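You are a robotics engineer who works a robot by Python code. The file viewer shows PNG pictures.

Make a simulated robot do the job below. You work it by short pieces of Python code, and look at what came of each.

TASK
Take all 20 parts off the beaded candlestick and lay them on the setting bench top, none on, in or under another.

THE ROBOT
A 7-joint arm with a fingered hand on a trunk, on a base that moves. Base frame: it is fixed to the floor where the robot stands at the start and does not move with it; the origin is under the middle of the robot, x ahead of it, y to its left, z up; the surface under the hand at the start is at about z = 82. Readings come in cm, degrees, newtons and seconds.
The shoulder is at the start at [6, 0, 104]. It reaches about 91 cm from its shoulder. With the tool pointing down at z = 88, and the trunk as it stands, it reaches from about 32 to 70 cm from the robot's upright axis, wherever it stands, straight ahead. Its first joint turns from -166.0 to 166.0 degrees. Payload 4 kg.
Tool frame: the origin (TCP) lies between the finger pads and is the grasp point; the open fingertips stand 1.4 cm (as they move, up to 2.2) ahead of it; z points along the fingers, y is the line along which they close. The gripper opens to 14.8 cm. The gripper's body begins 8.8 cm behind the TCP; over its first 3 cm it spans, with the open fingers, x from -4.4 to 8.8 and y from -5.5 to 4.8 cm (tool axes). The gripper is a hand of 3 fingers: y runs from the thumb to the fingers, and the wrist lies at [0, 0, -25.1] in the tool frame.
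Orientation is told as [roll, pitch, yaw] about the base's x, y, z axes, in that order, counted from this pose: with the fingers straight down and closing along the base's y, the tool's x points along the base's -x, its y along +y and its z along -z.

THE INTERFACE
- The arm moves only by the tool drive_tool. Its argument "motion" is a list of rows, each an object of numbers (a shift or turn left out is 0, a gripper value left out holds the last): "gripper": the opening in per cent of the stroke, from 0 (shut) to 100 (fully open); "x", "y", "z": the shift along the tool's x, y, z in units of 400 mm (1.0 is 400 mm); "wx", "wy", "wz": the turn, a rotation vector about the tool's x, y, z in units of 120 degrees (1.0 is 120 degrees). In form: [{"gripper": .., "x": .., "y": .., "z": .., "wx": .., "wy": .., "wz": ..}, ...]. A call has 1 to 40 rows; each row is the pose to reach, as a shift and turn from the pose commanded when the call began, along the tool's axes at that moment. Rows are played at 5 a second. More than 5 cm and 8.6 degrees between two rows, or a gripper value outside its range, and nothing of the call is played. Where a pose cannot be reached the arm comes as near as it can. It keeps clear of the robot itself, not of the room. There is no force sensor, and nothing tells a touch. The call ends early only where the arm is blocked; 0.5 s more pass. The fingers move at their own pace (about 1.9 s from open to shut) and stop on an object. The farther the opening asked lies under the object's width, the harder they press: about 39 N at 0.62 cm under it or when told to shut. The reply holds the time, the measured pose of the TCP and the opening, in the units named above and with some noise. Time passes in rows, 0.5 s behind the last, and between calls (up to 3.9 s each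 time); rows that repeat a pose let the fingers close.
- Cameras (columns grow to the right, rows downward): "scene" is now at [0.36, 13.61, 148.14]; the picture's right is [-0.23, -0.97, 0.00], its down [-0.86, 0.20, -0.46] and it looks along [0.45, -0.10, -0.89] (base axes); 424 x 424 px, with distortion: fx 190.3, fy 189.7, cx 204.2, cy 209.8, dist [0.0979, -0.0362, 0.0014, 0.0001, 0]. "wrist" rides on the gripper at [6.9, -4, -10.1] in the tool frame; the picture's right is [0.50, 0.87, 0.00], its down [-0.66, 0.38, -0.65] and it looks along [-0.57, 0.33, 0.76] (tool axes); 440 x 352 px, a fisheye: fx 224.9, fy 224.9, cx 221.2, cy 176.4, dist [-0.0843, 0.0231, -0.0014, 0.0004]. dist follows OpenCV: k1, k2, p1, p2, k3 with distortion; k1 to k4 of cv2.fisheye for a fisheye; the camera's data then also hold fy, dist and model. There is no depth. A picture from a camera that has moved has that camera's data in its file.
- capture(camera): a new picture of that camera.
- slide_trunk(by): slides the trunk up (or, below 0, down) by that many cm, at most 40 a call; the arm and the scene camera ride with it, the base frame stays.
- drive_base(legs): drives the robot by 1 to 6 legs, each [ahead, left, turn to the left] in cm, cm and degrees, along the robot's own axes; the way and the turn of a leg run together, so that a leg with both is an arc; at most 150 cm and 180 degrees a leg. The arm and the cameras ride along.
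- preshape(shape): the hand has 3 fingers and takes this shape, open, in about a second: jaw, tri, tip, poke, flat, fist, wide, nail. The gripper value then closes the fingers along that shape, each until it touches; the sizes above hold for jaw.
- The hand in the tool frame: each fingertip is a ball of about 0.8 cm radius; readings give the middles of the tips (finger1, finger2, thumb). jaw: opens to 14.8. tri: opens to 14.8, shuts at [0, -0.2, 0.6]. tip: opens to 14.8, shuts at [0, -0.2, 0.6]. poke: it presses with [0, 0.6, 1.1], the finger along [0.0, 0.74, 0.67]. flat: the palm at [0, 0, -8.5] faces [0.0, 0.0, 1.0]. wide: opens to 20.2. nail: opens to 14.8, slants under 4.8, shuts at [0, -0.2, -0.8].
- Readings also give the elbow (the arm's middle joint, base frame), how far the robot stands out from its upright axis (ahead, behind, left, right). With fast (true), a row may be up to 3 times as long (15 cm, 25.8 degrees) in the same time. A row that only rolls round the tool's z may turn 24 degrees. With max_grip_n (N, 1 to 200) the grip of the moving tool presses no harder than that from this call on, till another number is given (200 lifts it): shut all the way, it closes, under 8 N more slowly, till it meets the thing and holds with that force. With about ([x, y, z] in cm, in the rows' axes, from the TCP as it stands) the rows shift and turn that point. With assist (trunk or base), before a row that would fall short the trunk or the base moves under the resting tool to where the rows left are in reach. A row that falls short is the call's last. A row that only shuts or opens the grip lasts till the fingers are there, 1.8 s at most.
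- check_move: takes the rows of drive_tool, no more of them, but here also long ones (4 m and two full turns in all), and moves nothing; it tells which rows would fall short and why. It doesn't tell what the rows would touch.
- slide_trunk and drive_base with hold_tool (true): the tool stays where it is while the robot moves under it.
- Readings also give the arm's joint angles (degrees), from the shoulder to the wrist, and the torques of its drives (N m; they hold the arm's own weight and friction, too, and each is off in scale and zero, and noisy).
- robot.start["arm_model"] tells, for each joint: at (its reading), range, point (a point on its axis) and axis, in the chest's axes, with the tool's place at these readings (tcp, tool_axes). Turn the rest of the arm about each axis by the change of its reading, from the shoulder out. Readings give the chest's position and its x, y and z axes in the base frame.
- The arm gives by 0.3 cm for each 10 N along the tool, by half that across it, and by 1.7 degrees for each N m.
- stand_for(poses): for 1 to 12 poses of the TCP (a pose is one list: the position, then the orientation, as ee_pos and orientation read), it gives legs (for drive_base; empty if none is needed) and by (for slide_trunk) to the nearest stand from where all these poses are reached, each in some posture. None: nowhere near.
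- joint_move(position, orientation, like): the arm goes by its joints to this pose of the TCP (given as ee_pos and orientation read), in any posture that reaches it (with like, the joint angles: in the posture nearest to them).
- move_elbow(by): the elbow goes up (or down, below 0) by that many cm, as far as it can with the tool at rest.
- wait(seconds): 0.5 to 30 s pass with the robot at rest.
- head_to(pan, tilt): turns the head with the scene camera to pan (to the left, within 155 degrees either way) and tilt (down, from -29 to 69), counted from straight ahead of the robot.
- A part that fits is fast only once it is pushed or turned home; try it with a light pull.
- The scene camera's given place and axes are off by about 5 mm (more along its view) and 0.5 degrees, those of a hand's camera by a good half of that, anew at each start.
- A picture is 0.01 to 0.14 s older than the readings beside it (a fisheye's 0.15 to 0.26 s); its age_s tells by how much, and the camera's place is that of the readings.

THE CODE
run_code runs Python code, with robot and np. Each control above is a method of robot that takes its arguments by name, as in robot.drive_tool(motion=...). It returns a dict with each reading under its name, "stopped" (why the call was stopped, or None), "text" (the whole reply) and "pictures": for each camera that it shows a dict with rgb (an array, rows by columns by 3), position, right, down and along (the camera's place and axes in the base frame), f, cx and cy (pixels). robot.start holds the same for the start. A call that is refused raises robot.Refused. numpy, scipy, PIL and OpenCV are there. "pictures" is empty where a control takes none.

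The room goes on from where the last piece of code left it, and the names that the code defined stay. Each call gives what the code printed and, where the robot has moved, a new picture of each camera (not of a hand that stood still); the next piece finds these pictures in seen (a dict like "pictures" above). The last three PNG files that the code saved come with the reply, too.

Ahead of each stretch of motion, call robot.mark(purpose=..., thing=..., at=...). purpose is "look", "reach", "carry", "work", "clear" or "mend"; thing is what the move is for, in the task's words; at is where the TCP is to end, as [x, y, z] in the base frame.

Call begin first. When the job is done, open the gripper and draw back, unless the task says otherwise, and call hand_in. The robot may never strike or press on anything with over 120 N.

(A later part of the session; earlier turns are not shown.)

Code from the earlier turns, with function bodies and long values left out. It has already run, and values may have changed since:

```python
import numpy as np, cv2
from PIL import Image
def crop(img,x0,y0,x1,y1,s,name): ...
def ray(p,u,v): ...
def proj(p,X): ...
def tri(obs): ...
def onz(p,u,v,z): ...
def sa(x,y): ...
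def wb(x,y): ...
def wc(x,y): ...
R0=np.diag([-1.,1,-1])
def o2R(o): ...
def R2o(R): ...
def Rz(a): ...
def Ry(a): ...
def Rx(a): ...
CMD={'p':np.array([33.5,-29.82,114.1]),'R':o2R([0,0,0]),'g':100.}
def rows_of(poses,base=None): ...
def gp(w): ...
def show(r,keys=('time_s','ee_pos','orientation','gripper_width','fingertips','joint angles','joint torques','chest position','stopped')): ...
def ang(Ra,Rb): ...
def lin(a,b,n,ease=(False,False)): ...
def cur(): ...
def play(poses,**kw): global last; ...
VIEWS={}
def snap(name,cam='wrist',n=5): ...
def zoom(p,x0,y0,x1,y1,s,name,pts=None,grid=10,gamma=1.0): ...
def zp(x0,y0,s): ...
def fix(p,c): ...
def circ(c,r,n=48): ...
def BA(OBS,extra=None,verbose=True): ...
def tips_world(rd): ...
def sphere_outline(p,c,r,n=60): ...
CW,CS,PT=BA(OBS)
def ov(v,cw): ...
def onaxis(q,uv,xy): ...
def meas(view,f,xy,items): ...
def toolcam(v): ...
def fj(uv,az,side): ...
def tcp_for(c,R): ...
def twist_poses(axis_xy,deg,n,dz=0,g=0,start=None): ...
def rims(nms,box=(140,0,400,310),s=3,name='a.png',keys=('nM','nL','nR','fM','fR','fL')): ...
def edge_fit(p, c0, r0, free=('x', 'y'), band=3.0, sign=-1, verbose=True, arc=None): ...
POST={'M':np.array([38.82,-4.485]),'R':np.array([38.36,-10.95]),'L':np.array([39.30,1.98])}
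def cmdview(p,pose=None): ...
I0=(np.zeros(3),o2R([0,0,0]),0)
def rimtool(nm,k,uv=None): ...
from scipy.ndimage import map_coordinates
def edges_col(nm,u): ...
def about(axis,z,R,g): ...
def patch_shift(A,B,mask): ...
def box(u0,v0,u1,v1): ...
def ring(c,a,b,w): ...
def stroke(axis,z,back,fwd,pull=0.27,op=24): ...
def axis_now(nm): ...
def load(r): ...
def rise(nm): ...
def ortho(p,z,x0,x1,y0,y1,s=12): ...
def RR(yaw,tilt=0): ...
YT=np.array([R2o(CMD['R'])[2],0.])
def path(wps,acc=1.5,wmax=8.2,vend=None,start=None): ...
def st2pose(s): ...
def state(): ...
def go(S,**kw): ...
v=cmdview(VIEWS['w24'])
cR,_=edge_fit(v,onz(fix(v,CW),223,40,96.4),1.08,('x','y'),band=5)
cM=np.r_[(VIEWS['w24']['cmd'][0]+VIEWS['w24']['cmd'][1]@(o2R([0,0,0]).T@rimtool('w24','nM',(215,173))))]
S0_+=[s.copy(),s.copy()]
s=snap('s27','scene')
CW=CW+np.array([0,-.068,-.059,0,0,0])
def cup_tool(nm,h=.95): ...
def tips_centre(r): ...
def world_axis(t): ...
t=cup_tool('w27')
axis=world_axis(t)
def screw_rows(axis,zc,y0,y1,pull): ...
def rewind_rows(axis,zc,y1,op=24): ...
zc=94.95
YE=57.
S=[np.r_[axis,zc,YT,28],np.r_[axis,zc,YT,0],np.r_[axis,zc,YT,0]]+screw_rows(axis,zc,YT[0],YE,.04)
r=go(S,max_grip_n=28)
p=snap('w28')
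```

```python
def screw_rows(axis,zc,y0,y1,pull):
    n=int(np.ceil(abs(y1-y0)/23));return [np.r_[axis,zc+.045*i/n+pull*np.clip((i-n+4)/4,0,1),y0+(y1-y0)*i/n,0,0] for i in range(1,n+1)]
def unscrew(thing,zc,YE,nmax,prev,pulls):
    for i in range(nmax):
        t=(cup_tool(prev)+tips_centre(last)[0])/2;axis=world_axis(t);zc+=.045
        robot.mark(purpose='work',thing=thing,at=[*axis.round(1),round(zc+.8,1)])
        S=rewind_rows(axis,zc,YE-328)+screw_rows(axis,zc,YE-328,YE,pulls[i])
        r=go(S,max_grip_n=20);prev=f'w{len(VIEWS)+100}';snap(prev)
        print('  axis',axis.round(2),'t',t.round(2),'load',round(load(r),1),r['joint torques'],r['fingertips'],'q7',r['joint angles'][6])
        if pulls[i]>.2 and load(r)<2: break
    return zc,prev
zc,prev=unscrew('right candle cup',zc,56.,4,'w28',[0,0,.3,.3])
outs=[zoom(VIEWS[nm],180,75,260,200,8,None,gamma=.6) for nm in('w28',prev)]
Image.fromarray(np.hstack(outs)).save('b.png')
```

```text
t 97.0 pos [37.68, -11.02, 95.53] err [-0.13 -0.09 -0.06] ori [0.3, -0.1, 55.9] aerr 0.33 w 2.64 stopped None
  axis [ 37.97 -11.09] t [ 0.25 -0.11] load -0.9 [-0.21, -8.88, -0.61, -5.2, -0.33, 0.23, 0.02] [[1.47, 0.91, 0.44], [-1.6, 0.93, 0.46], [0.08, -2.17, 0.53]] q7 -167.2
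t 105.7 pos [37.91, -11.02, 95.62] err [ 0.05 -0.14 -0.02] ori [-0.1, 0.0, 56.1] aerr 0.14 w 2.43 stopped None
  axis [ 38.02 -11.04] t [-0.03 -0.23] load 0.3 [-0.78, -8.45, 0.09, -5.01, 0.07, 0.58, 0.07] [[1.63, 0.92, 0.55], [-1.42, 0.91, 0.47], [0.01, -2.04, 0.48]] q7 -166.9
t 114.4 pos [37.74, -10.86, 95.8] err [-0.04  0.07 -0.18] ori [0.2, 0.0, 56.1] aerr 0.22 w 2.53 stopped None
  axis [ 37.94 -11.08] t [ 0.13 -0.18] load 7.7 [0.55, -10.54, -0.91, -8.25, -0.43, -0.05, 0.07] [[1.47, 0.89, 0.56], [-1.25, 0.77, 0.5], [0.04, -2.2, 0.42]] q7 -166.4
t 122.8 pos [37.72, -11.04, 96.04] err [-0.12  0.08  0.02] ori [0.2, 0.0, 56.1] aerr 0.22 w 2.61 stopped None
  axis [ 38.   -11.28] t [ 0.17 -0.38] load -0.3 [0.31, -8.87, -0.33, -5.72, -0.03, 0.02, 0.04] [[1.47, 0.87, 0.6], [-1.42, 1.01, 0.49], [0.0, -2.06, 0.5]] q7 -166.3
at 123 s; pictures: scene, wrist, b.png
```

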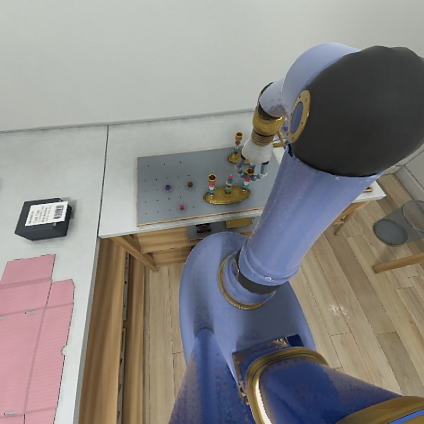

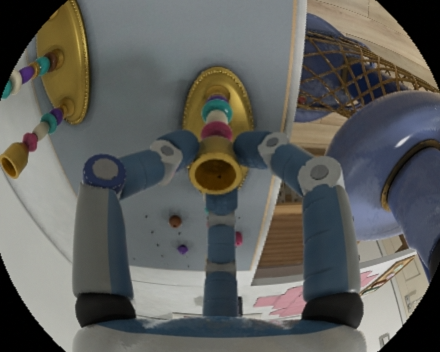

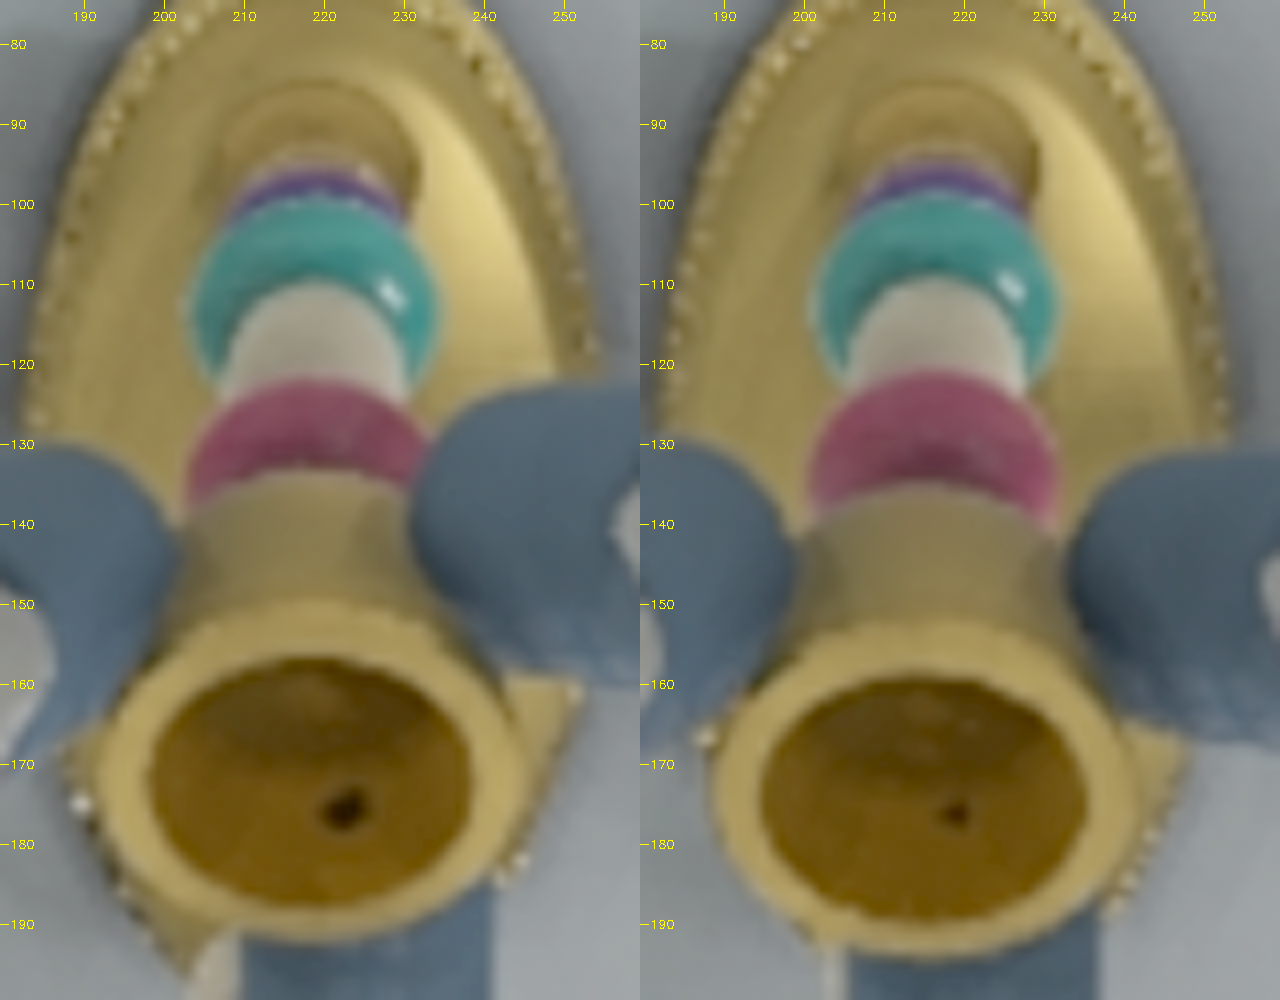

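```python
t=(cup_tool(prev)+tips_centre(last)[0])/2;POST['R']=world_axis(t);print(POST['R'])
s=state();dest=np.array([39.6,-34.4,84.02-.55])
ps,S=path([(s[:3]+[0,0,3.6],s[3],0,0,1.2,1.8),([39,-27,97],s[3]-70,0,0,4.5,7),(dest+[0,0,6],s[3]-104,0,0,4,4),(dest+[0,0,1],s[3]-108,0,0,2,0),(dest,s[3]-108,0,0,.6,0)],vend=.15)
print(len(S))
robot.mark(purpose='carry',thing='right candle cup',at=(dest+[0,0,.55]).round(1).tolist())
r=go(S);show(r)
p=snap('w30');zoom(p,0,0,440,352,2.5,'a.png',gamma=.9,grid=20)
s=snap('s30','scene');zoom(s,195,150,265,210,12,'b.png')
```

```text
[ 38.03286319 -11.22216025]
20
t 126.9 pos [39.68, -34.3, 84.11] err [-0.12 -0.    0.09] ori [0.1, 0.1, -52.1] aerr 0.17 w 2.65 stopped None
time_s: 126.9 | ee_pos: [39.68, -34.3, 84.11] | orientation: [0.1, 0.1, -52.1] | gripper_width: 2.65 | fingertips: [[1.45, 0.9, 0.56], [-1.42, 1.01, 0.49], [0.0, -2.06, 0.5]] | joint angles: [22.0, 39.6, -32.1, 99.1, 26.8, 49.2, -104.0] | joint torques: [0.26, -12.34, -1.87, -2.52, 0.12, 0.12, 0.04] | chest position: [0.07, 0.02, 103.91] | stopped: None
at 127 s; pictures: scene, wrist, a.png, b.png
```

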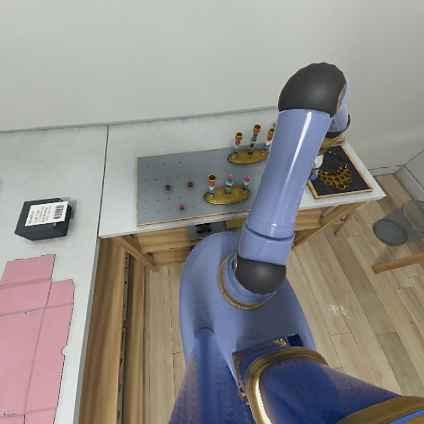

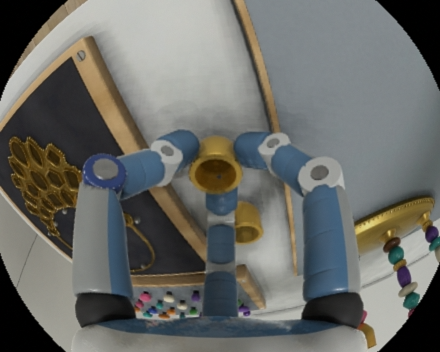

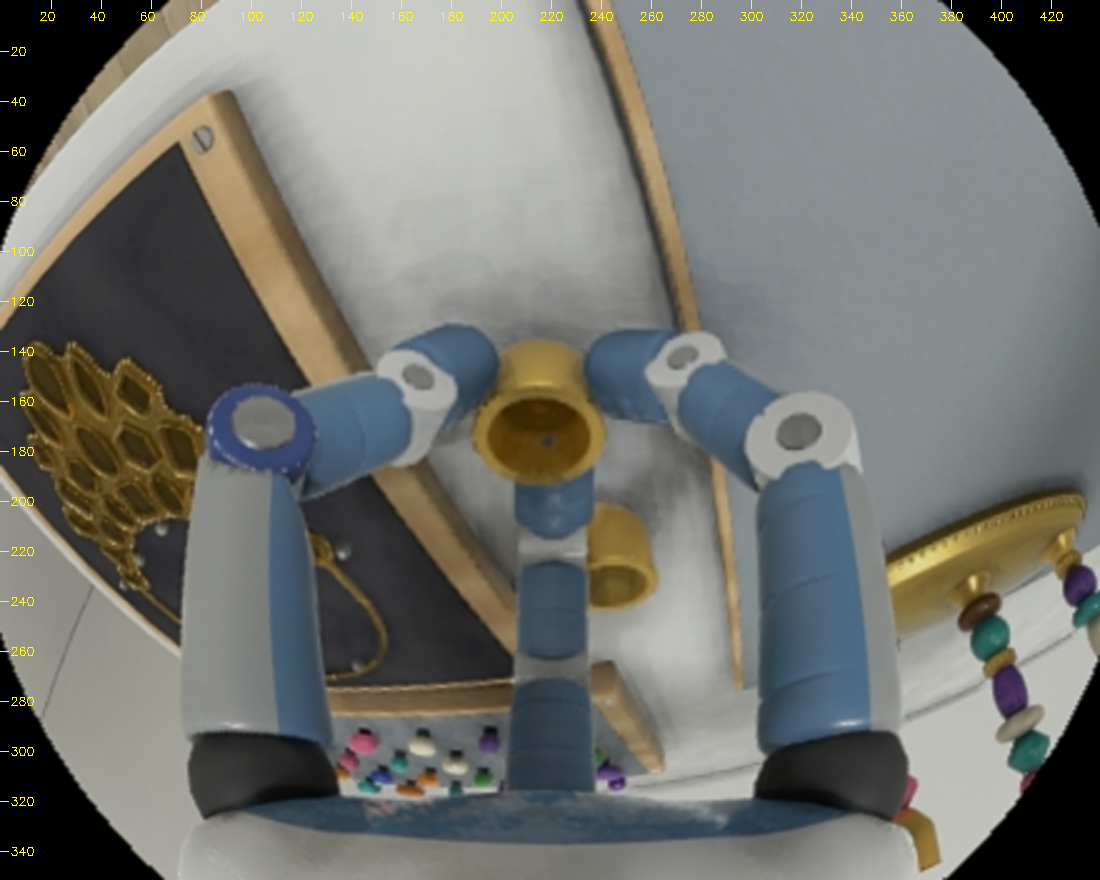

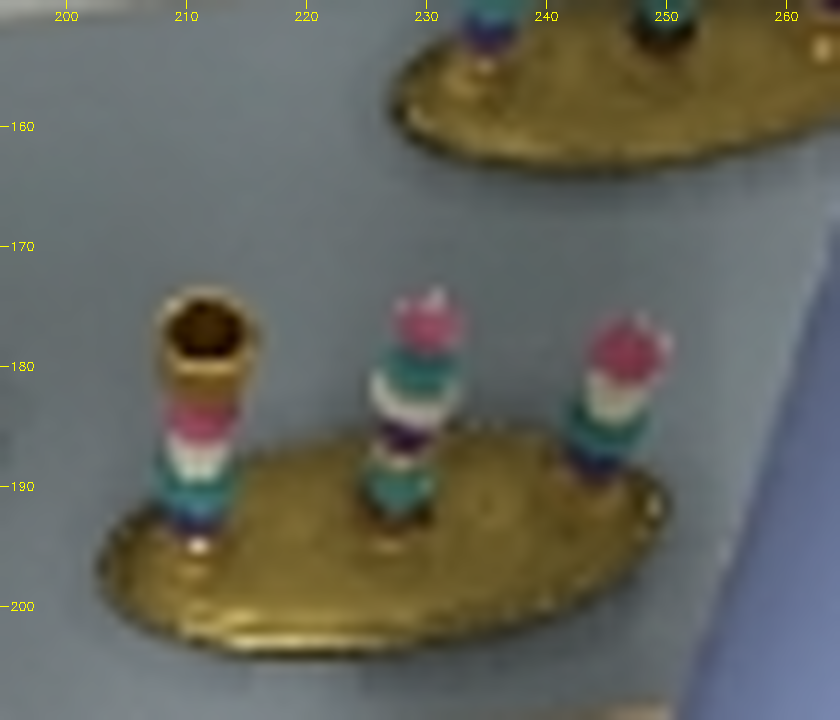

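```python
v=cmdview(VIEWS['w27']);cL,_=edge_fit(v,onz(fix(v,CW),26.5,97,96.5),1.08,('x','y'),band=4)
POST['L']=cL[:2]+[-.03,-.15];print(POST['L'])
s=state();s[2]+=.15
S0_=[s.copy()];s[5]=26;S0_+=[s.copy()]
robot.mark(purpose='reach',thing='left candle cup',at=[*POST['L'].round(1),95.5])
ps,S=path([(s[:3]+[0,0,12],s[3]-15,0,26,3.5,6),([38.5,-14,101],-115,0,27,4.5,6),([*POST['L'],100.5],-162,0,28,4,2),([*POST['L'],94.98],-166,0,28,1.5,0)],start=s)
print(len(S),S.round(1)[:,:4].tolist())
r=go(S0_+list(S));show(r)
p=snap('w31');zoom(p,0,0,440,352,2.5,'a.png',gamma=.9,grid=20)
print(cup_tool('w31'))
```

```text
[38.817  1.732 96.5  ] 1.08 rms 0.28
[38.78670539  1.58245193]
19 [[39.6, -34.4, 84.7, -53.4], [39.6, -34.4, 87.3, -56.6], [39.6, -34.3, 90.7, -61.0], [39.5, -33.1, 94.2, -67.8], [39.4, -30.5, 96.5, -75.9], [39.2, -27.1, 97.5, -84.1], [39.0, -23.7, 98.4, -92.2], [38.8, -20.2, 99.4, -100.3], [38.7, -16.9, 100.1, -108.5], [38.6, -13.8, 100.6, -116.6], [38.6, -10.8, 100.8, -124.8], [38.6, -8.1, 100.8, -132.9], [38.7, -5.4, 100.7, -141.0], [38.7, -2.7, 100.6, -149.2], [38.8, 0.0, 100.5, -157.3], [38.8, 1.6, 99.0, -163.0], [38.8, 1.6, 97.4, -164.2], [38.8, 1.6, 95.9, -165.3], [38.8, 1.6, 95.0, -166.0]]
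t 132.3 pos [38.8, 1.39, 95.65] err [-0.    0.03  0.12] ori [0.2, -0.2, -166.1] aerr 0.3 w 4.01 stopped None
time_s: 132.3 | ee_pos: [38.8, 1.39, 95.65] | orientation: [0.2, -0.2, -166.1] | gripper_width: 4.01 | fingertips: [[2.4, 1.39, 0.6], [-2.34, 1.36, 0.63], [0.01, -2.8, 0.59]] | joint angles: [-38.5, 3.1, -37.1, 125.3, 2.1, 52.5, 76.2] | joint torques: [0.26, -6.22, -0.4, -5.76, 0.11, -0.14, 0.03] | chest position: [-0.05, -0.05, 103.98] | stopped: None
[ 0.22307829 -0.6580517 ]
at 132 s; pictures: scene, wrist, a.png
```

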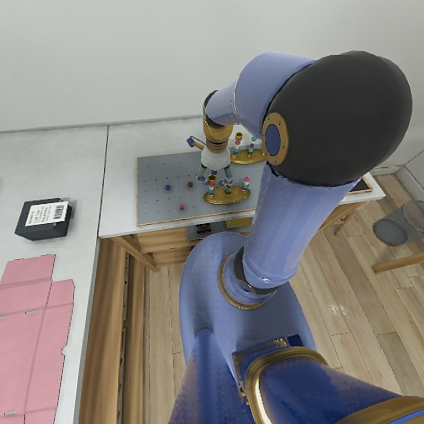

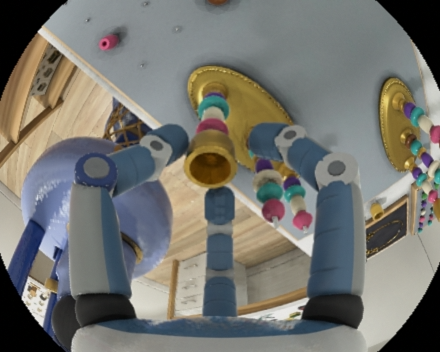

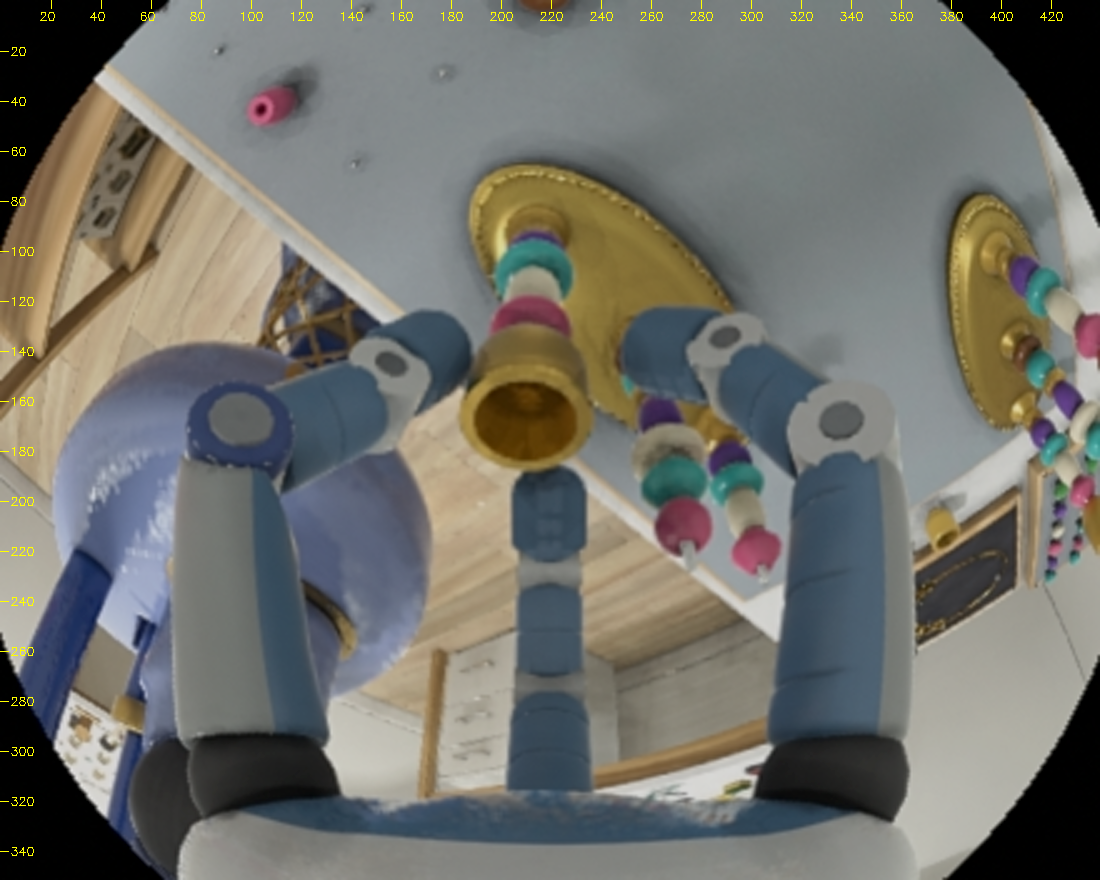

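```python
snap('w31');t=cup_tool('w31',.88);axis=world_axis(t);print(t,axis)
zc=94.92;YE=78.
robot.mark(purpose='work',thing='left candle cup',at=[*axis.round(1),95.6])
S=[np.r_[axis,zc,YT,28],np.r_[axis,zc,YT,28],np.r_[axis,zc,YT,0],np.r_[axis,zc,YT,0]]+screw_rows(axis,zc,YT[0],YE,0)
r=go(S,max_grip_n=25);show(r)
p=snap('w32');zoom(p,60,0,380,260,3,'a.png',gamma=.9,grid=20)
print(cup_tool('w32'),tips_centre(r),load(r))
```

```text
[ 0.17371628 -0.63856311] [38.81519014  2.02093083]
t 136.6 pos [38.54, 2.15, 95.5] err [-0.07  0.04 -0.02] ori [0.1, 0.0, 78.1] aerr 0.14 w 2.4 stopped None
time_s: 136.6 | ee_pos: [38.54, 2.15, 95.5] | orientation: [0.1, 0.0, 78.1] | gripper_width: 2.4 | fingertips: [[1.51, 0.93, 0.61], [-1.44, 0.86, 0.52], [-0.07, -2.08, 0.5]] | joint angles: [-24.7, 2.3, -21.4, 125.8, 1.0, 52.2, -165.5] | joint torques: [1.08, -7.93, -1.36, -6.32, -0.41, -0.05, 0.04] | chest position: [-0.04, -0.02, 103.98] | stopped: None
[ 0.09630655 -0.22105086] (array([ 0.06168157, -0.2294375 ]), np.float64(1.8552416551678963)) 1.300000000000002
at 137 s; pictures: scene, wrist, a.png
```

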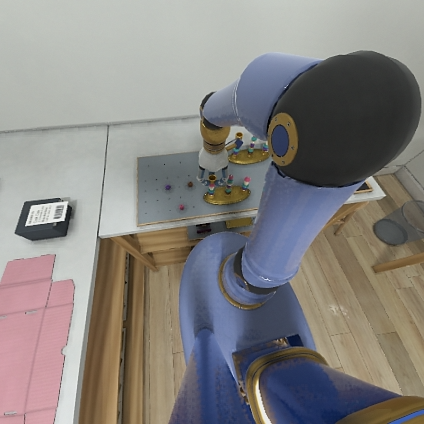

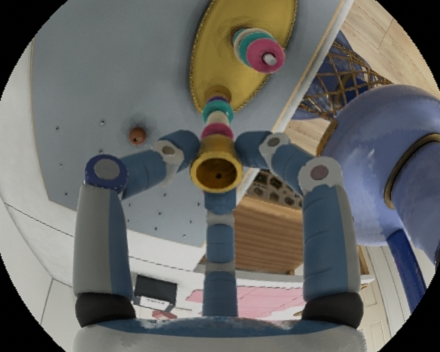

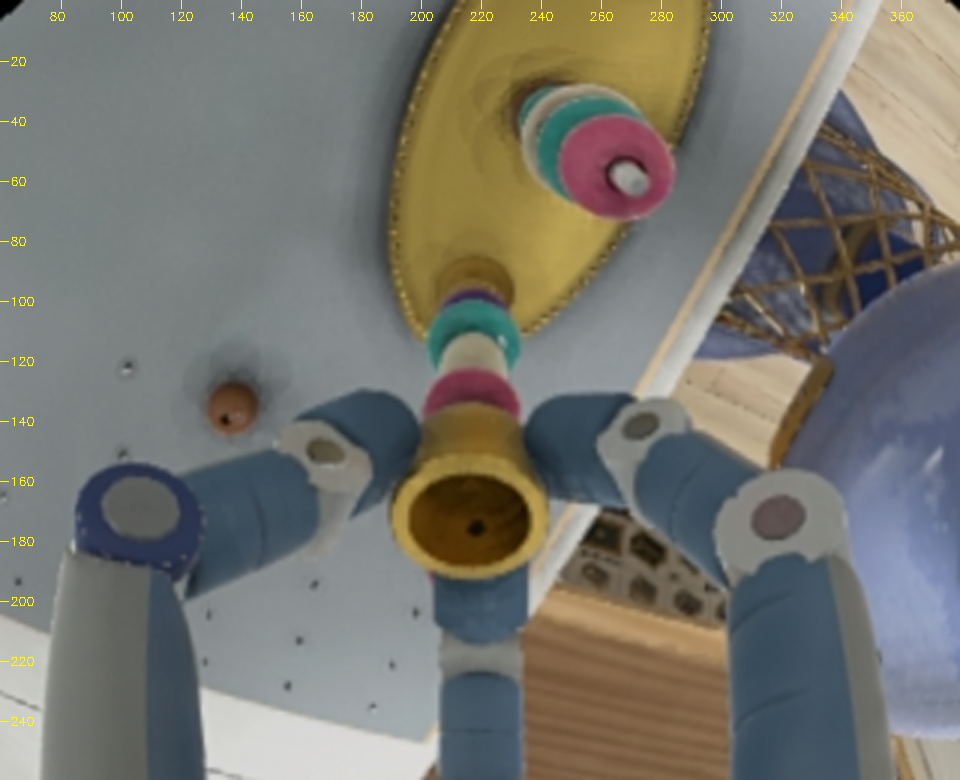

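```python
zc,prev=unscrew('left candle cup',zc,78.,4,'w32',[0,0,0,.3])
outs=[zoom(VIEWS[nm],180,75,260,200,8,None,gamma=.6) for nm in('w32',prev)]
Image.fromarray(np.hstack(outs)).save('b.png')
```

```text
t 145.1 pos [38.54, 1.95, 95.58] err [-0.07 -0.12  0.02] ori [0.1, 0.1, 78.1] aerr 0.17 w 2.4 stopped None
  axis [38.81  1.98] t [ 0.08 -0.23] load 0.0 [-0.53, -9.45, 0.18, -6.42, 0.32, -0.35, 0.09] [[1.48, 0.97, 0.46], [-1.51, 1.0, 0.56], [0.04, -1.97, 0.64]] q7 -165.0
t 153.6 pos [38.44, 2.08, 95.53] err [-0.11 -0.08 -0.08] ori [-0.2, 0.2, 78.3] aerr 0.41 w 2.47 stopped None
  axis [38.76  2.07] t [-0.04 -0.15] load 0.2 [0.18, -9.27, -0.88, -6.37, -0.34, -0.29, 0.08] [[1.61, 0.96, 0.66], [-1.48, 0.78, 0.43], [-0.07, -2.05, 0.5]] q7 -164.3
t 162.5 pos [38.5, 2.03, 95.53] err [-0.03 -0.08 -0.12] ori [-0.3, 0.2, 78.3] aerr 0.47 w 2.3 stopped None
  axis [38.74  2.02] t [ 0.1  -0.22] load 0.3 [-1.16, -9.3, 0.43, -6.7, 0.3, -0.47, 0.07] [[1.53, 0.85, 0.47], [-1.55, 0.86, 0.51], [-0.09, -2.01, 0.61]] q7 -164.4
t 171.6 pos [38.48, 2.25, 96.01] err [-0.    0.05  0.02] ori [-0.2, 0.1, 78.4] aerr 0.46 w 2.6 stopped None
  axis [38.69  2.11] t [-0.04 -0.15] load -0.9 [0.37, -8.59, -0.5, -4.75, 0.06, 0.51, 0.05] [[1.71, 0.87, 0.47], [-1.36, 0.84, 0.51], [-0.01, -2.05, 0.46]] q7 -164.3
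at 172 s; pictures: scene, wrist, b.png
```

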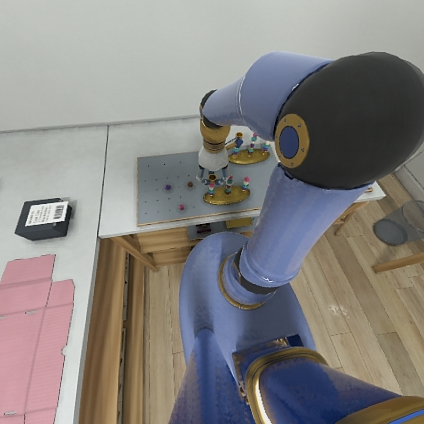

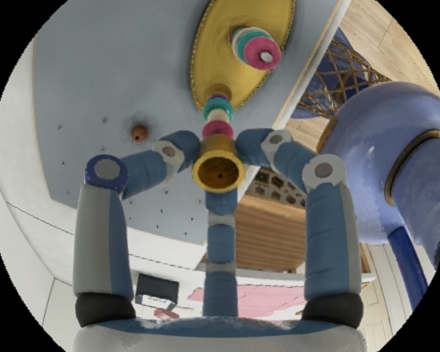

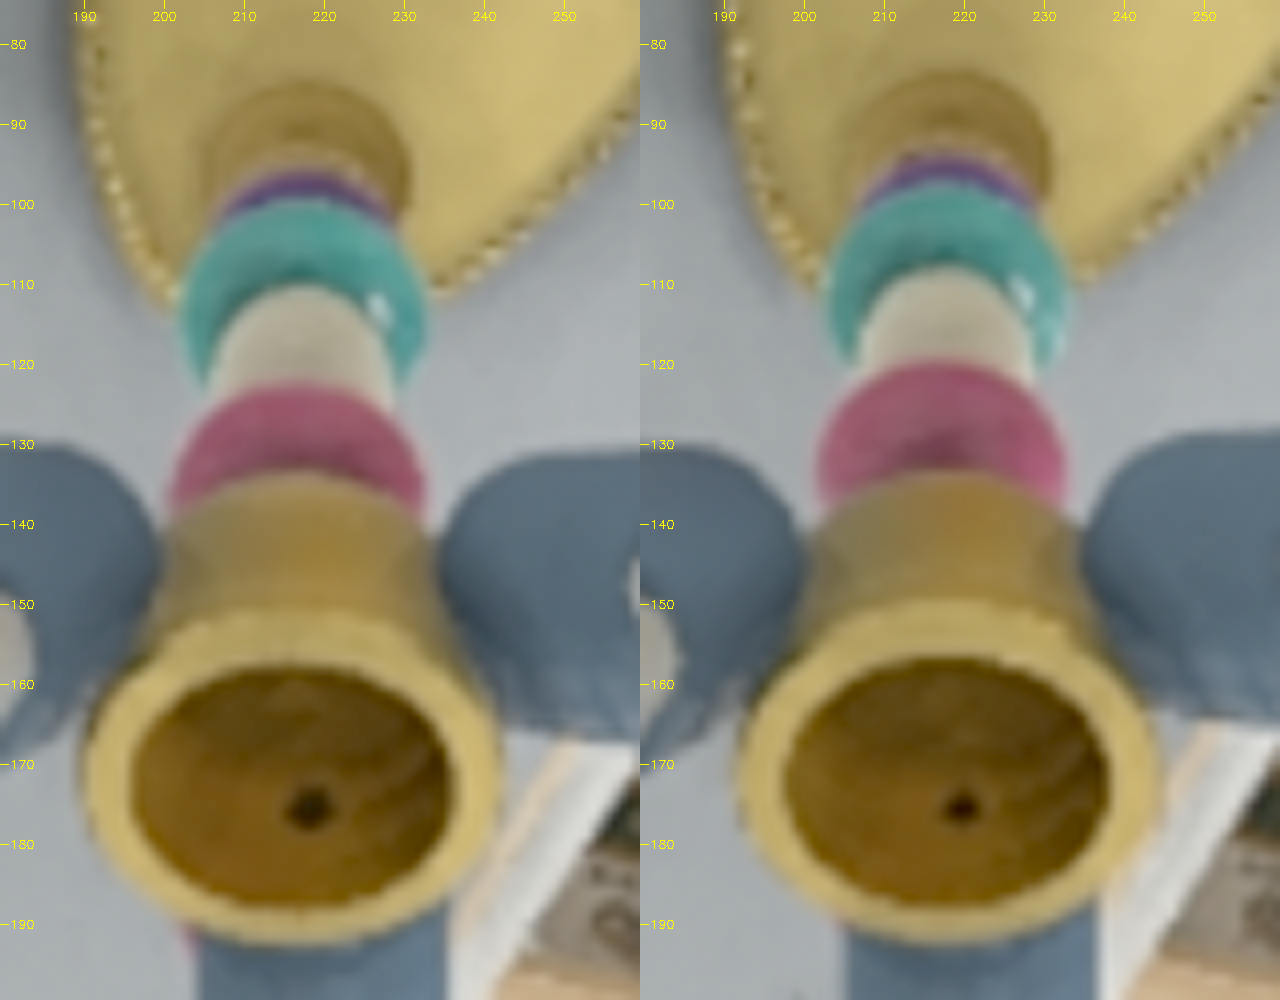

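```python
t=(cup_tool(prev)+tips_centre(last)[0])/2;POST['L']=world_axis(t);print(POST['L'],prev)
s=state();dest=np.array([33.3,-33.9,84.08-.55])
ps,S=path([(s[:3]+[0,0,5.2],s[3],0,0,1.6,2.5),([35.5,-19,100],s[3]-70,0,0,4.5,8),(dest+[0,0,7],s[3]-124,0,0,4,5),(dest+[0,0,1],s[3]-130,0,0,2,0),(dest,s[3]-130,0,0,.6,0)],vend=.15)
print(len(S),S.round(1)[:,:4].tolist())
robot.mark(purpose='carry',thing='left candle cup',at=(dest+[0,0,.55]).round(1).tolist())
r=go(S);show(r)
p=snap('w33');zoom(p,0,0,440,352,2.5,'a.png',gamma=.9,grid=20)
s=snap('s33','scene');zoom(s,195,150,265,210,12,'b.png')
```

```text
[38.61740821  1.98196697] w147
23 [[38.7, 2.1, 96.5, 78.0], [38.7, 2.1, 98.0, 78.0], [38.6, 1.5, 100.0, 76.1], [38.2, -0.8, 100.6, 68.2], [37.9, -3.3, 100.5, 60.2], [37.5, -5.7, 100.4, 52.2], [37.2, -8.1, 100.3, 44.2], [36.8, -10.5, 100.3, 36.2], [36.4, -12.9, 100.1, 28.3], [36.1, -15.3, 99.8, 20.3], [35.7, -17.6, 99.3, 12.3], [35.4, -19.9, 98.6, 4.3], [35.0, -22.2, 97.7, -3.7], [34.7, -24.4, 96.5, -11.6], [34.4, -26.6, 95.2, -19.6], [34.1, -28.8, 93.8, -27.6], [33.7, -31.0, 92.4, -35.6], [33.4, -33.1, 90.5, -43.5], [33.3, -33.9, 88.1, -48.3], [33.3, -33.9, 86.2, -50.3], [33.3, -33.9, 84.7, -51.9], [33.3, -33.9, 84.0, -52.0], [33.3, -33.9, 83.5, -52.0]]
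t 176.4 pos [33.33, -33.92, 84.3] err [-0.17 -0.12  0.22] ori [0.0, 0.1, -52.0] aerr 0.1 w 2.61 stopped None
time_s: 176.4 | ee_pos: [33.33, -33.92, 84.3] | orientation: [0.0, 0.1, -52.0] | gripper_width: 2.61 | fingertips: [[1.66, 1.09, 0.55], [-1.36, 0.84, 0.51], [-0.01, -2.05, 0.46]] | joint angles: [30.0, 32.2, -26.4, 109.7, 20.3, 42.8, -105.9] | joint torques: [-1.05, -12.98, -1.13, -3.53, 0.23, 0.2, 0.12] | chest position: [-0.06, -0.05, 103.97] | stopped: None
at 176 s; pictures: scene, wrist, a.png, b.png
```

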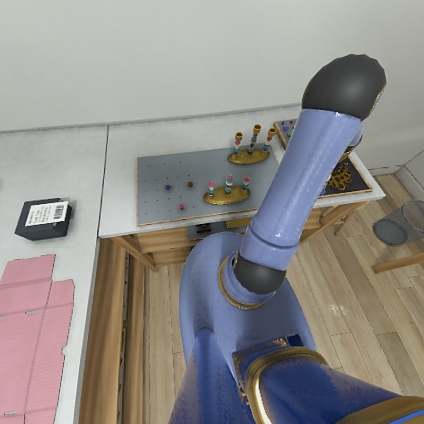

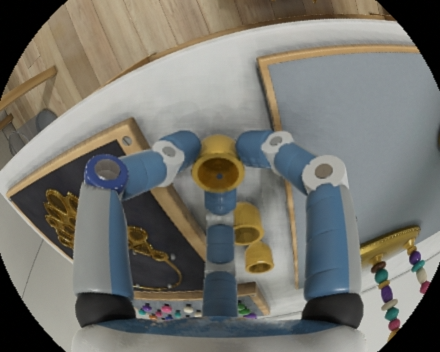

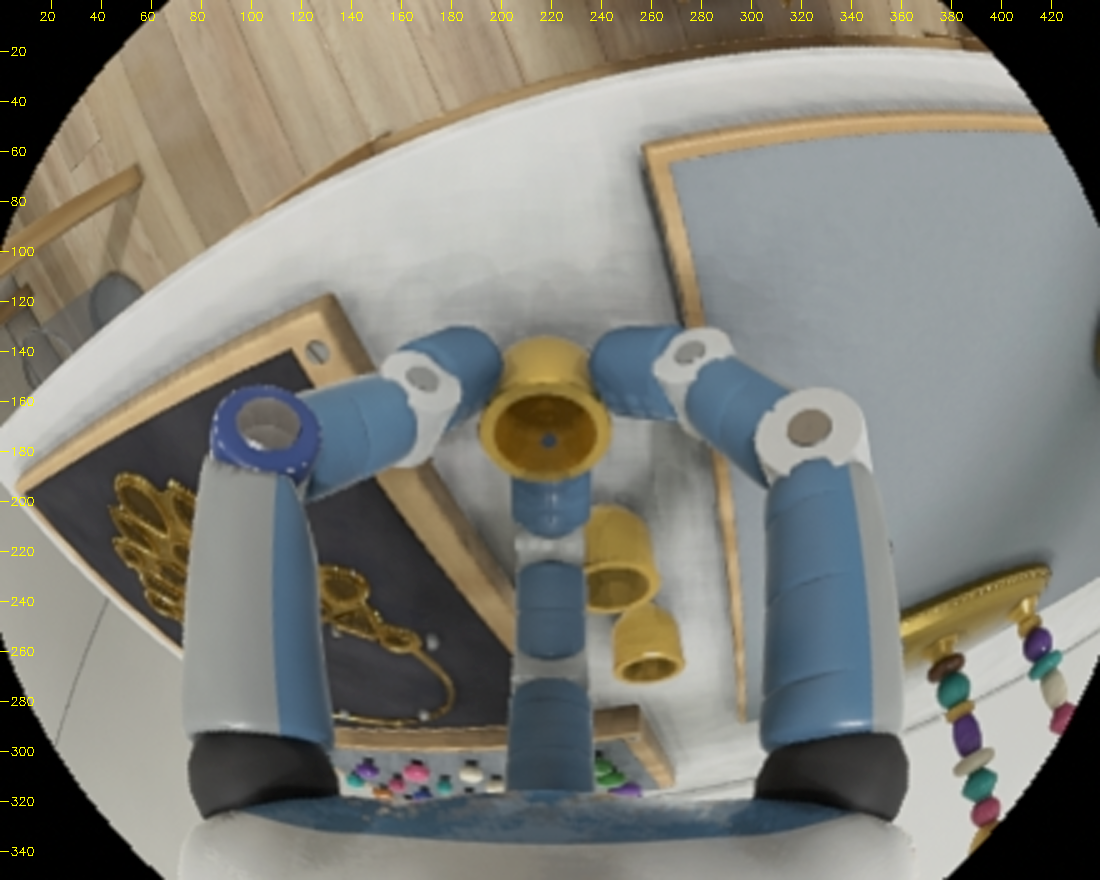

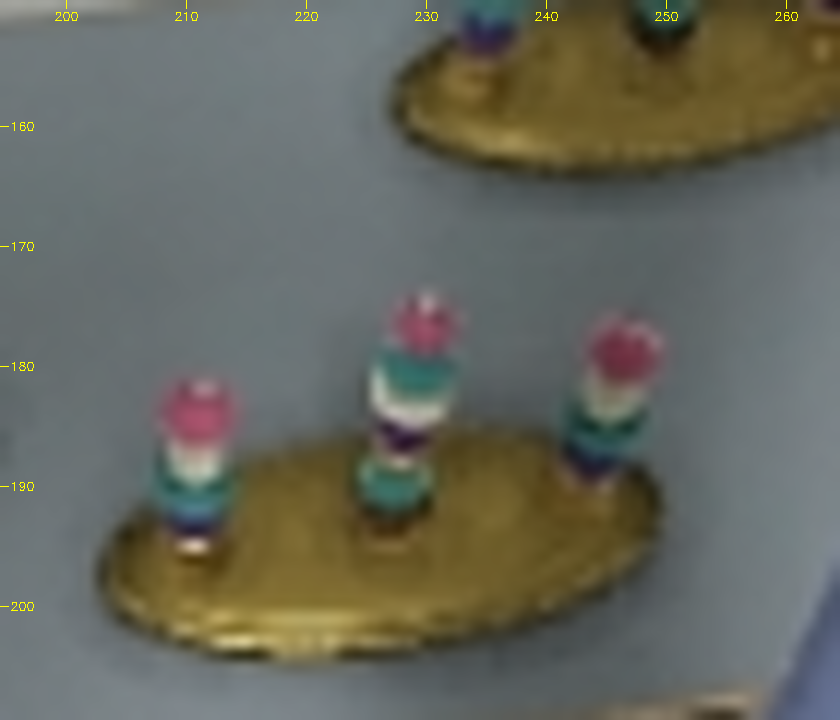

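```python
def side_strip(p,xy,z0=82.5,z1=99.5,hw=2.0,s=50,ticks=True):
    # resample a picture on the upright plane through a post that faces the camera
    d=np.array(xy[:2])-p['position'][:2];d/=np.linalg.norm(d);e=np.array([d[1],-d[0]])
    zs=np.arange(z1,z0,-1/s);ws=np.arange(-hw,hw,1/s);W,Z=np.meshgrid(ws,zs)
    Pw=np.stack([xy[0]+W.ravel()*e[0],xy[1]+W.ravel()*e[1],Z.ravel()],1);U=proj(p,Pw).astype(np.float32)
    a=np.ascontiguousarray(cv2.remap(p['rgb'],U[:,0].reshape(W.shape),U[:,1].reshape(W.shape),cv2.INTER_CUBIC))
    a=(255*(a/255.)**.8).astype(np.uint8)
    for z in range(int(np.ceil(z0)),int(z1)+1):
        y=int((z1-z)*s);cv2.line(a,(0,y),(12,y),(255,0,0),1);cv2.line(a,(a.shape[1]-12,y),(a.shape[1],y),(255,0,0),1);cv2.putText(a,str(z),(14,y+4),0,.4,(255,0,0),1)
        cv2.circle(a,(int(hw*s),y),1,(255,0,0),-1)
    return a
outs=[]
for nm,k in(('w25','fM'),('w30','fM'),('w33','fM'),('w25','fR'),('w30','fL'),('w33','fL'),('w3','fM')):
    outs.append(side_strip(fix(cmdview(VIEWS[nm]),CW),PT[k],s=55))
Image.fromarray(np.hstack(outs)).save('a.png')
```

```text
at 176 s; pictures: a.png
```

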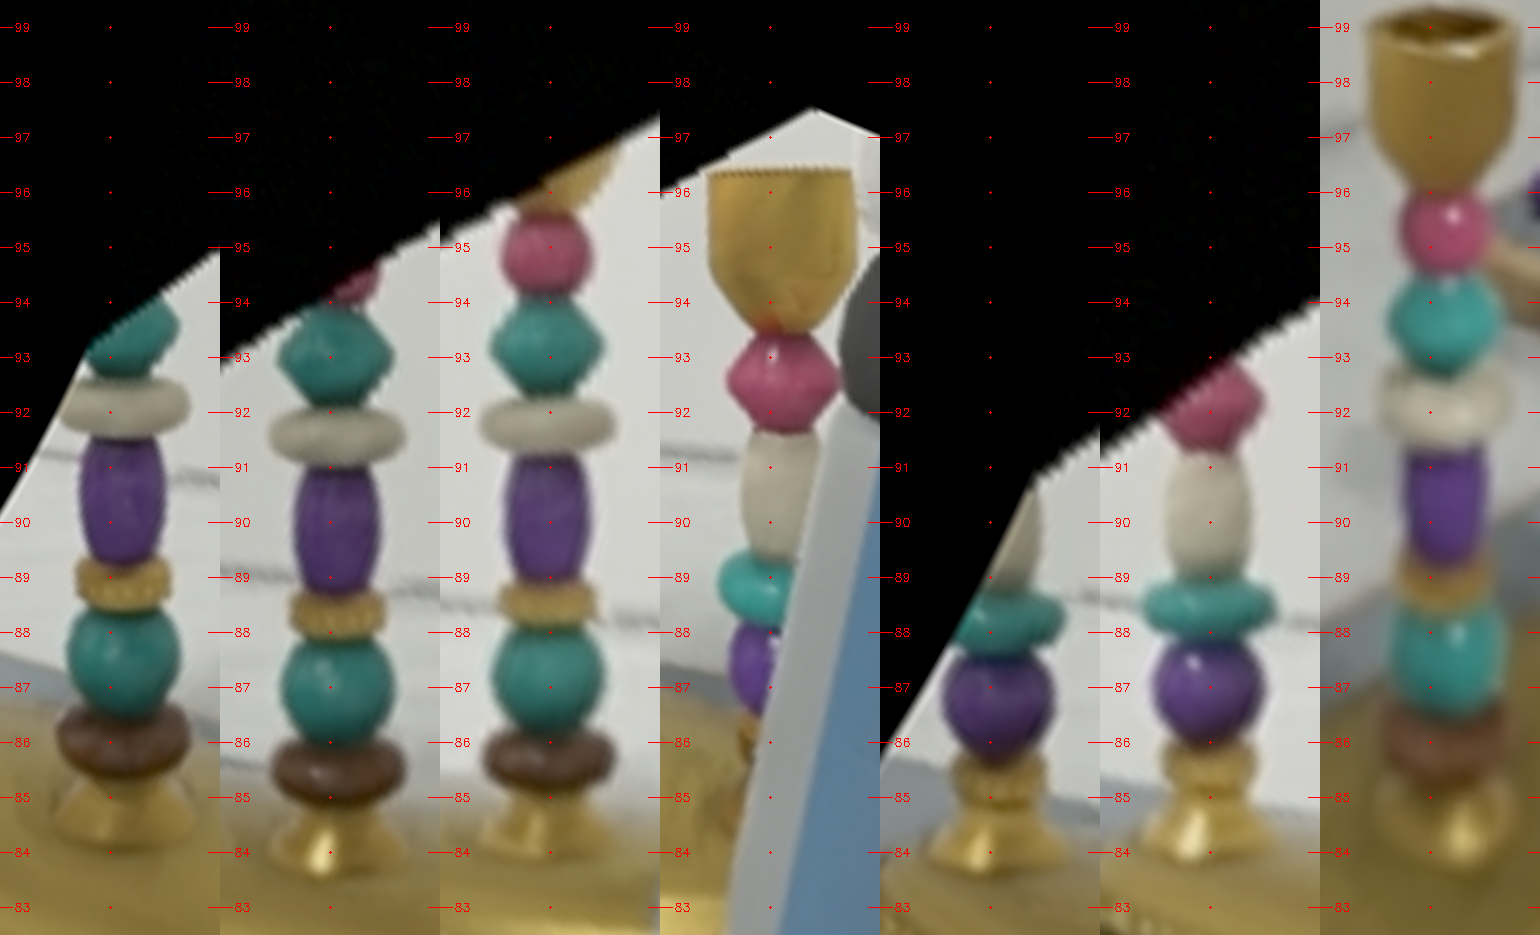

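```python
v=fix(cmdview(VIEWS['w147']),CW)
print('M rod top from above',onz(v,265,56,96.9))
outs=[side_strip(fix(cmdview(VIEWS['w27']),CW),[38.42,-4.52],z0=90,z1=99,s=70),side_strip(fix(cmdview(VIEWS['w31']),CW),[38.35,-4.45],z0=90,z1=99,s=70),side_strip(fix(cmdview(VIEWS['w31']),CW),[37.9,-10.95],z0=90,z1=99,s=70)]
Image.fromarray(np.hstack(outs)).save('a.png')
zoom(VIEWS['w147'],225,15,300,85,12,'b.png')
ZT=82.22
BEAD={'sphS':(1.65,1.55),'sph':(2.05,1.9),'bic':(2.05,1.9),'ron':(2.45,1.05),'bar':(1.6,2.35),'spa':(1.75,.72)}
U_=np.array([.9976,-.069]);W_=np.array([.069,.9976]);O_=np.array([33.3,31.2])
def spot(row,col): return O_+U_*(1.3+4.2*row)+W_*{'A':3.2,'B':7.1,'C':11.0}[col]
SEQ=[('M','pink ball bead','sphS',95.3,(5,'A')),('M','teal bicone bead','bic',93.57,(5,'B')),('M','white disc bead','ron',92.1,(5,'C')),
('M','purple barrel bead','bar',90.4,(4,'A')),('L','pink bicone bead','bic',92.55,(4,'B')),('M','gold spacer','spa',88.87,(4,'C')),
('M','teal ball bead','sph',87.55,(3,'A')),('L','white barrel bead','bar',90.43,(3,'B')),('L','teal disc bead','ron',88.73,(3,'C')),
('R','pink bicone bead','bic',92.55,(2,'A')),('R','white barrel bead','bar',90.43,(2,'B')),('R','teal disc bead','ron',88.73,(2,'C')),
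('L','purple ball bead','sph',87.24,(1,'A')),('R','purple ball bead','sph',87.24,(1,'B')),('L','gold spacer','spa',85.91,(1,'C')),
('R','gold spacer','spa',85.91,(0,'A')),('M','brown disc bead','ron',86.07,(0,'B'))]
tests=[st2pose(np.r_[38,-4,101,-94,0,20]),st2pose(np.r_[spot(5,'C'),90,-79,0,20]),st2pose(np.r_[spot(5,'C'),83,-79,0,20]),st2pose(np.r_[38.6,2,100,-94,0,20]),st2pose(np.r_[38.6,2,86,-94,0,20])]
print(spot(5,'C'),spot(0,'A'),robot.check_move(motion=rows_of(tests))['text'])
```

```text
M rod top from above [38.68 -4.44 96.9 ]
[56.30548 40.6349 ] [34.81768 34.30262] every row is in reach
fingertips at the last pose, as now bent (base frame): [[39.9, 3.5, 86.1], [39.6, 0.5, 86.1], [36.8, 2.1, 86.1]]
at 176 s; pictures: scene, wrist, a.png, b.png
```

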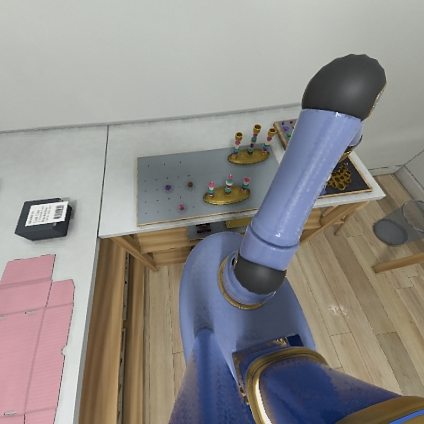

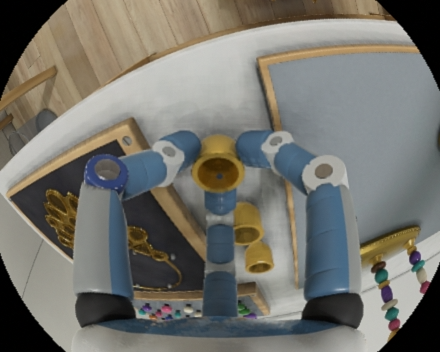

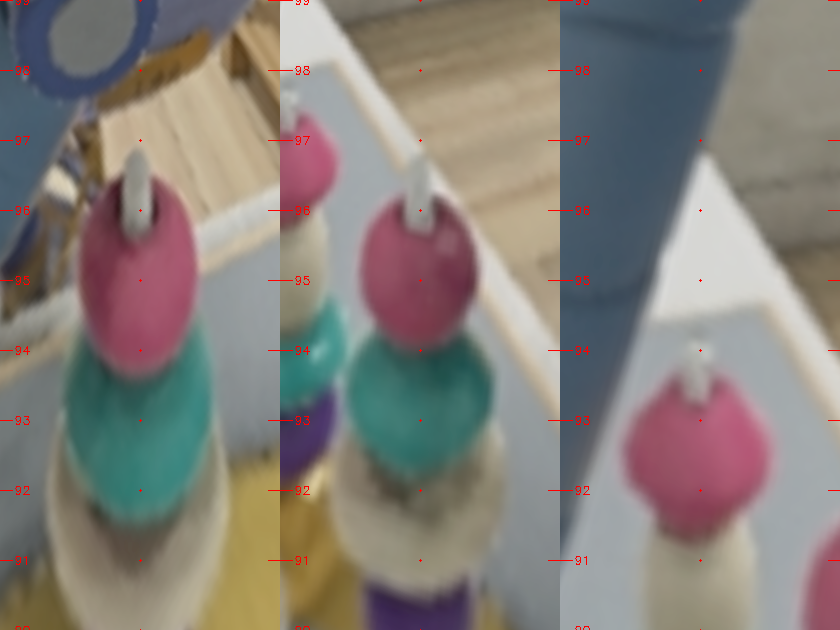

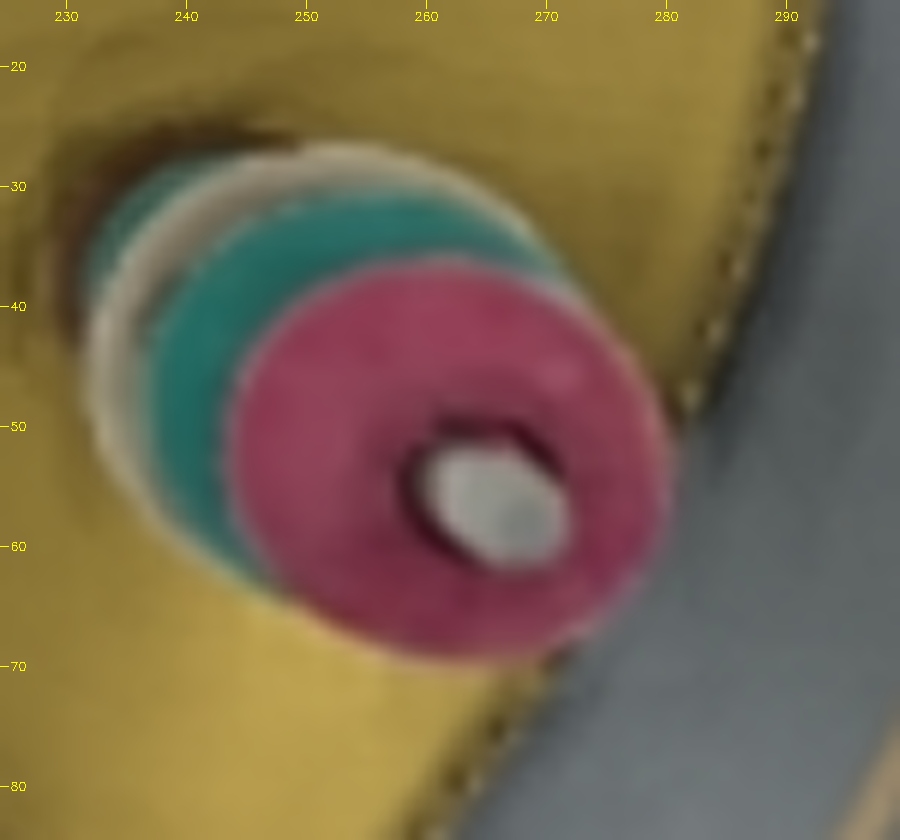

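```python
POST['M']=np.array([38.4,-4.5]);ROD={'M':96.7,'L':94.05,'R':94.05}
s=state();s[2]+=.1
S0_=[s.copy()];s[5]=26;S0_+=[s.copy()]
post,name,kind,zb,sp=SEQ[0];op=gp(BEAD[kind][0]+1.4)
robot.mark(purpose='reach',thing=name,at=[*POST[post].round(1),round(zb+.55,1)])
ps,S=path([(s[:3]+[0,0,11],s[3]-6,0,26,3.5,6),([37,-15,100],-80,0,23,4.5,6),([*POST[post],100],-94,0,op,4,2),([*POST[post],zb+.3],-94,0,op,1.5,0),([*POST[post],zb],-94,0,op,.4,0)],start=s)
print(len(S))
r=go(S0_+list(S));show(r)
def bead_outline(q,c,kind):
    d,h=BEAD[kind];r=d/2;t=np.linspace(-1,1,15)
    if kind in('sph','sphS'): pr=np.sqrt(np.maximum(r*r-(t*h/2)**2,0))
    elif kind=='bic': pr=np.interp(abs(t),[0,.15,1],[r,r*.97,.42])
    elif kind=='ron': pr=r-h/2+np.sqrt(np.maximum((h/2)**2-(t*h/2)**2,0))
    elif kind=='bar': pr=r-.25*t*t
    else: pr=r-.12*t**4
    Pw=np.vstack([circ(np.array(c)+[0,0,tt*h/2],p_,36) for tt,p_ in zip(t,pr)]);U=proj(q,Pw)
    H=cv2.convexHull(U.astype(np.float32))[:,0];H=np.vstack([H,H[:1]]);L=np.r_[0,np.cumsum(np.linalg.norm(np.diff(H,axis=0),axis=1))];l=np.linspace(0,L[-1],48,endpoint=False)
    return np.stack([np.interp(l,L,H[:,0]),np.interp(l,L,H[:,1])],1)
def fit_bead(p,c0,kind,band=6):
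    q=fix(cmdview(p),CW);im=np.log(cv2.GaussianBlur(p['rgb'].astype(np.float32),(0,0),.7)+10);im=im-.6*im.mean(2,keepdims=True)
    gx=np.stack([cv2.Sobel(im[...,k],cv2.CV_32F,1,0) for k in range(3)],2);gy=np.stack([cv2.Sobel(im[...,k],cv2.CV_32F,0,1) for k in range(3)],2)
    def score(c):
        U=bead_outline(q,c,kind);T=np.roll(U,-1,0)-np.roll(U,1,0);N=np.stack([T[:,1],-T[:,0]],1);N/=np.linalg.norm(N,axis=1)[:,None]
        g=np.stack([map_coordinates(gx[...,k],[U[:,1],U[:,0]],order=1)*N[:,0]+map_coordinates(gy[...,k],[U[:,1],U[:,0]],order=1)*N[:,1] for k in range(3)],1)
        return np.sqrt(np.linalg.norm(g,axis=1)).mean()
    c=np.array(c0,float)
    for st,n in((.08,6),(.02,4)):
        c=max((c+[i*st,j*st,0] for i in range(-n,n+1) for j in range(-n,n+1)),key=score)
    return c,q
def look_bead(i,nm,name='a.png'):
    post,_,kind,zb,_=SEQ[i];p=snap(nm);c,q=fit_bead(p,[*POST[post],zb],kind)
    pts=[(*u,(0,255,0)) for u in bead_outline(q,c,kind)]+[(*u,(255,0,0)) for u in proj(q,[[*c[:2],z] for z in np.arange(ROD[post],zb+.5,-.5)])]
    for pp,_,k2,z2,_ in SEQ[i+1:]:
        if pp==post: pts+=[(*u,(255,255,0)) for u in bead_outline(q,[*c[:2],z2],k2)[::2]];break
    a=zoom(p,160,60,280,200,6,None,pts,gamma=.8,grid=20);b=zoom(p,45,0,395,350,2.4,None,pts,gamma=.9,grid=0)
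    Image.fromarray(np.hstack([a,b[:a.shape[0]]])).save(name)
    print('bead at',c.round(2),'off',(c[:2]-state()[:2]).round(2));return c
c=look_bead(0,'b0')
```

```text
15
t 181.1 pos [38.54, -4.6, 95.9] err [-0.08 -0.04  0.05] ori [0.0, -0.1, -94.2] aerr 0.22 w 3.05 stopped None
time_s: 181.1 | ee_pos: [38.54, -4.6, 95.9] | orientation: [0.0, -0.1, -94.2] | gripper_width: 3.05 | fingertips: [[2.05, 1.12, 0.65], [-2.05, 1.07, 0.65], [0.01, -2.32, 0.59]] | joint angles: [-8.7, 2.1, -16.7, 125.1, 0.6, 52.9, -4.3] | joint torques: [-0.27, -7.95, 0.01, -5.32, 0.09, -0.07, 0.09] | chest position: [-0.05, -0.05, 103.97] | stopped: None
bead at [38.46 -4.56 95.3 ] off [ 0.06 -0.06]
at 181 s; pictures: scene, wrist, a.png
```

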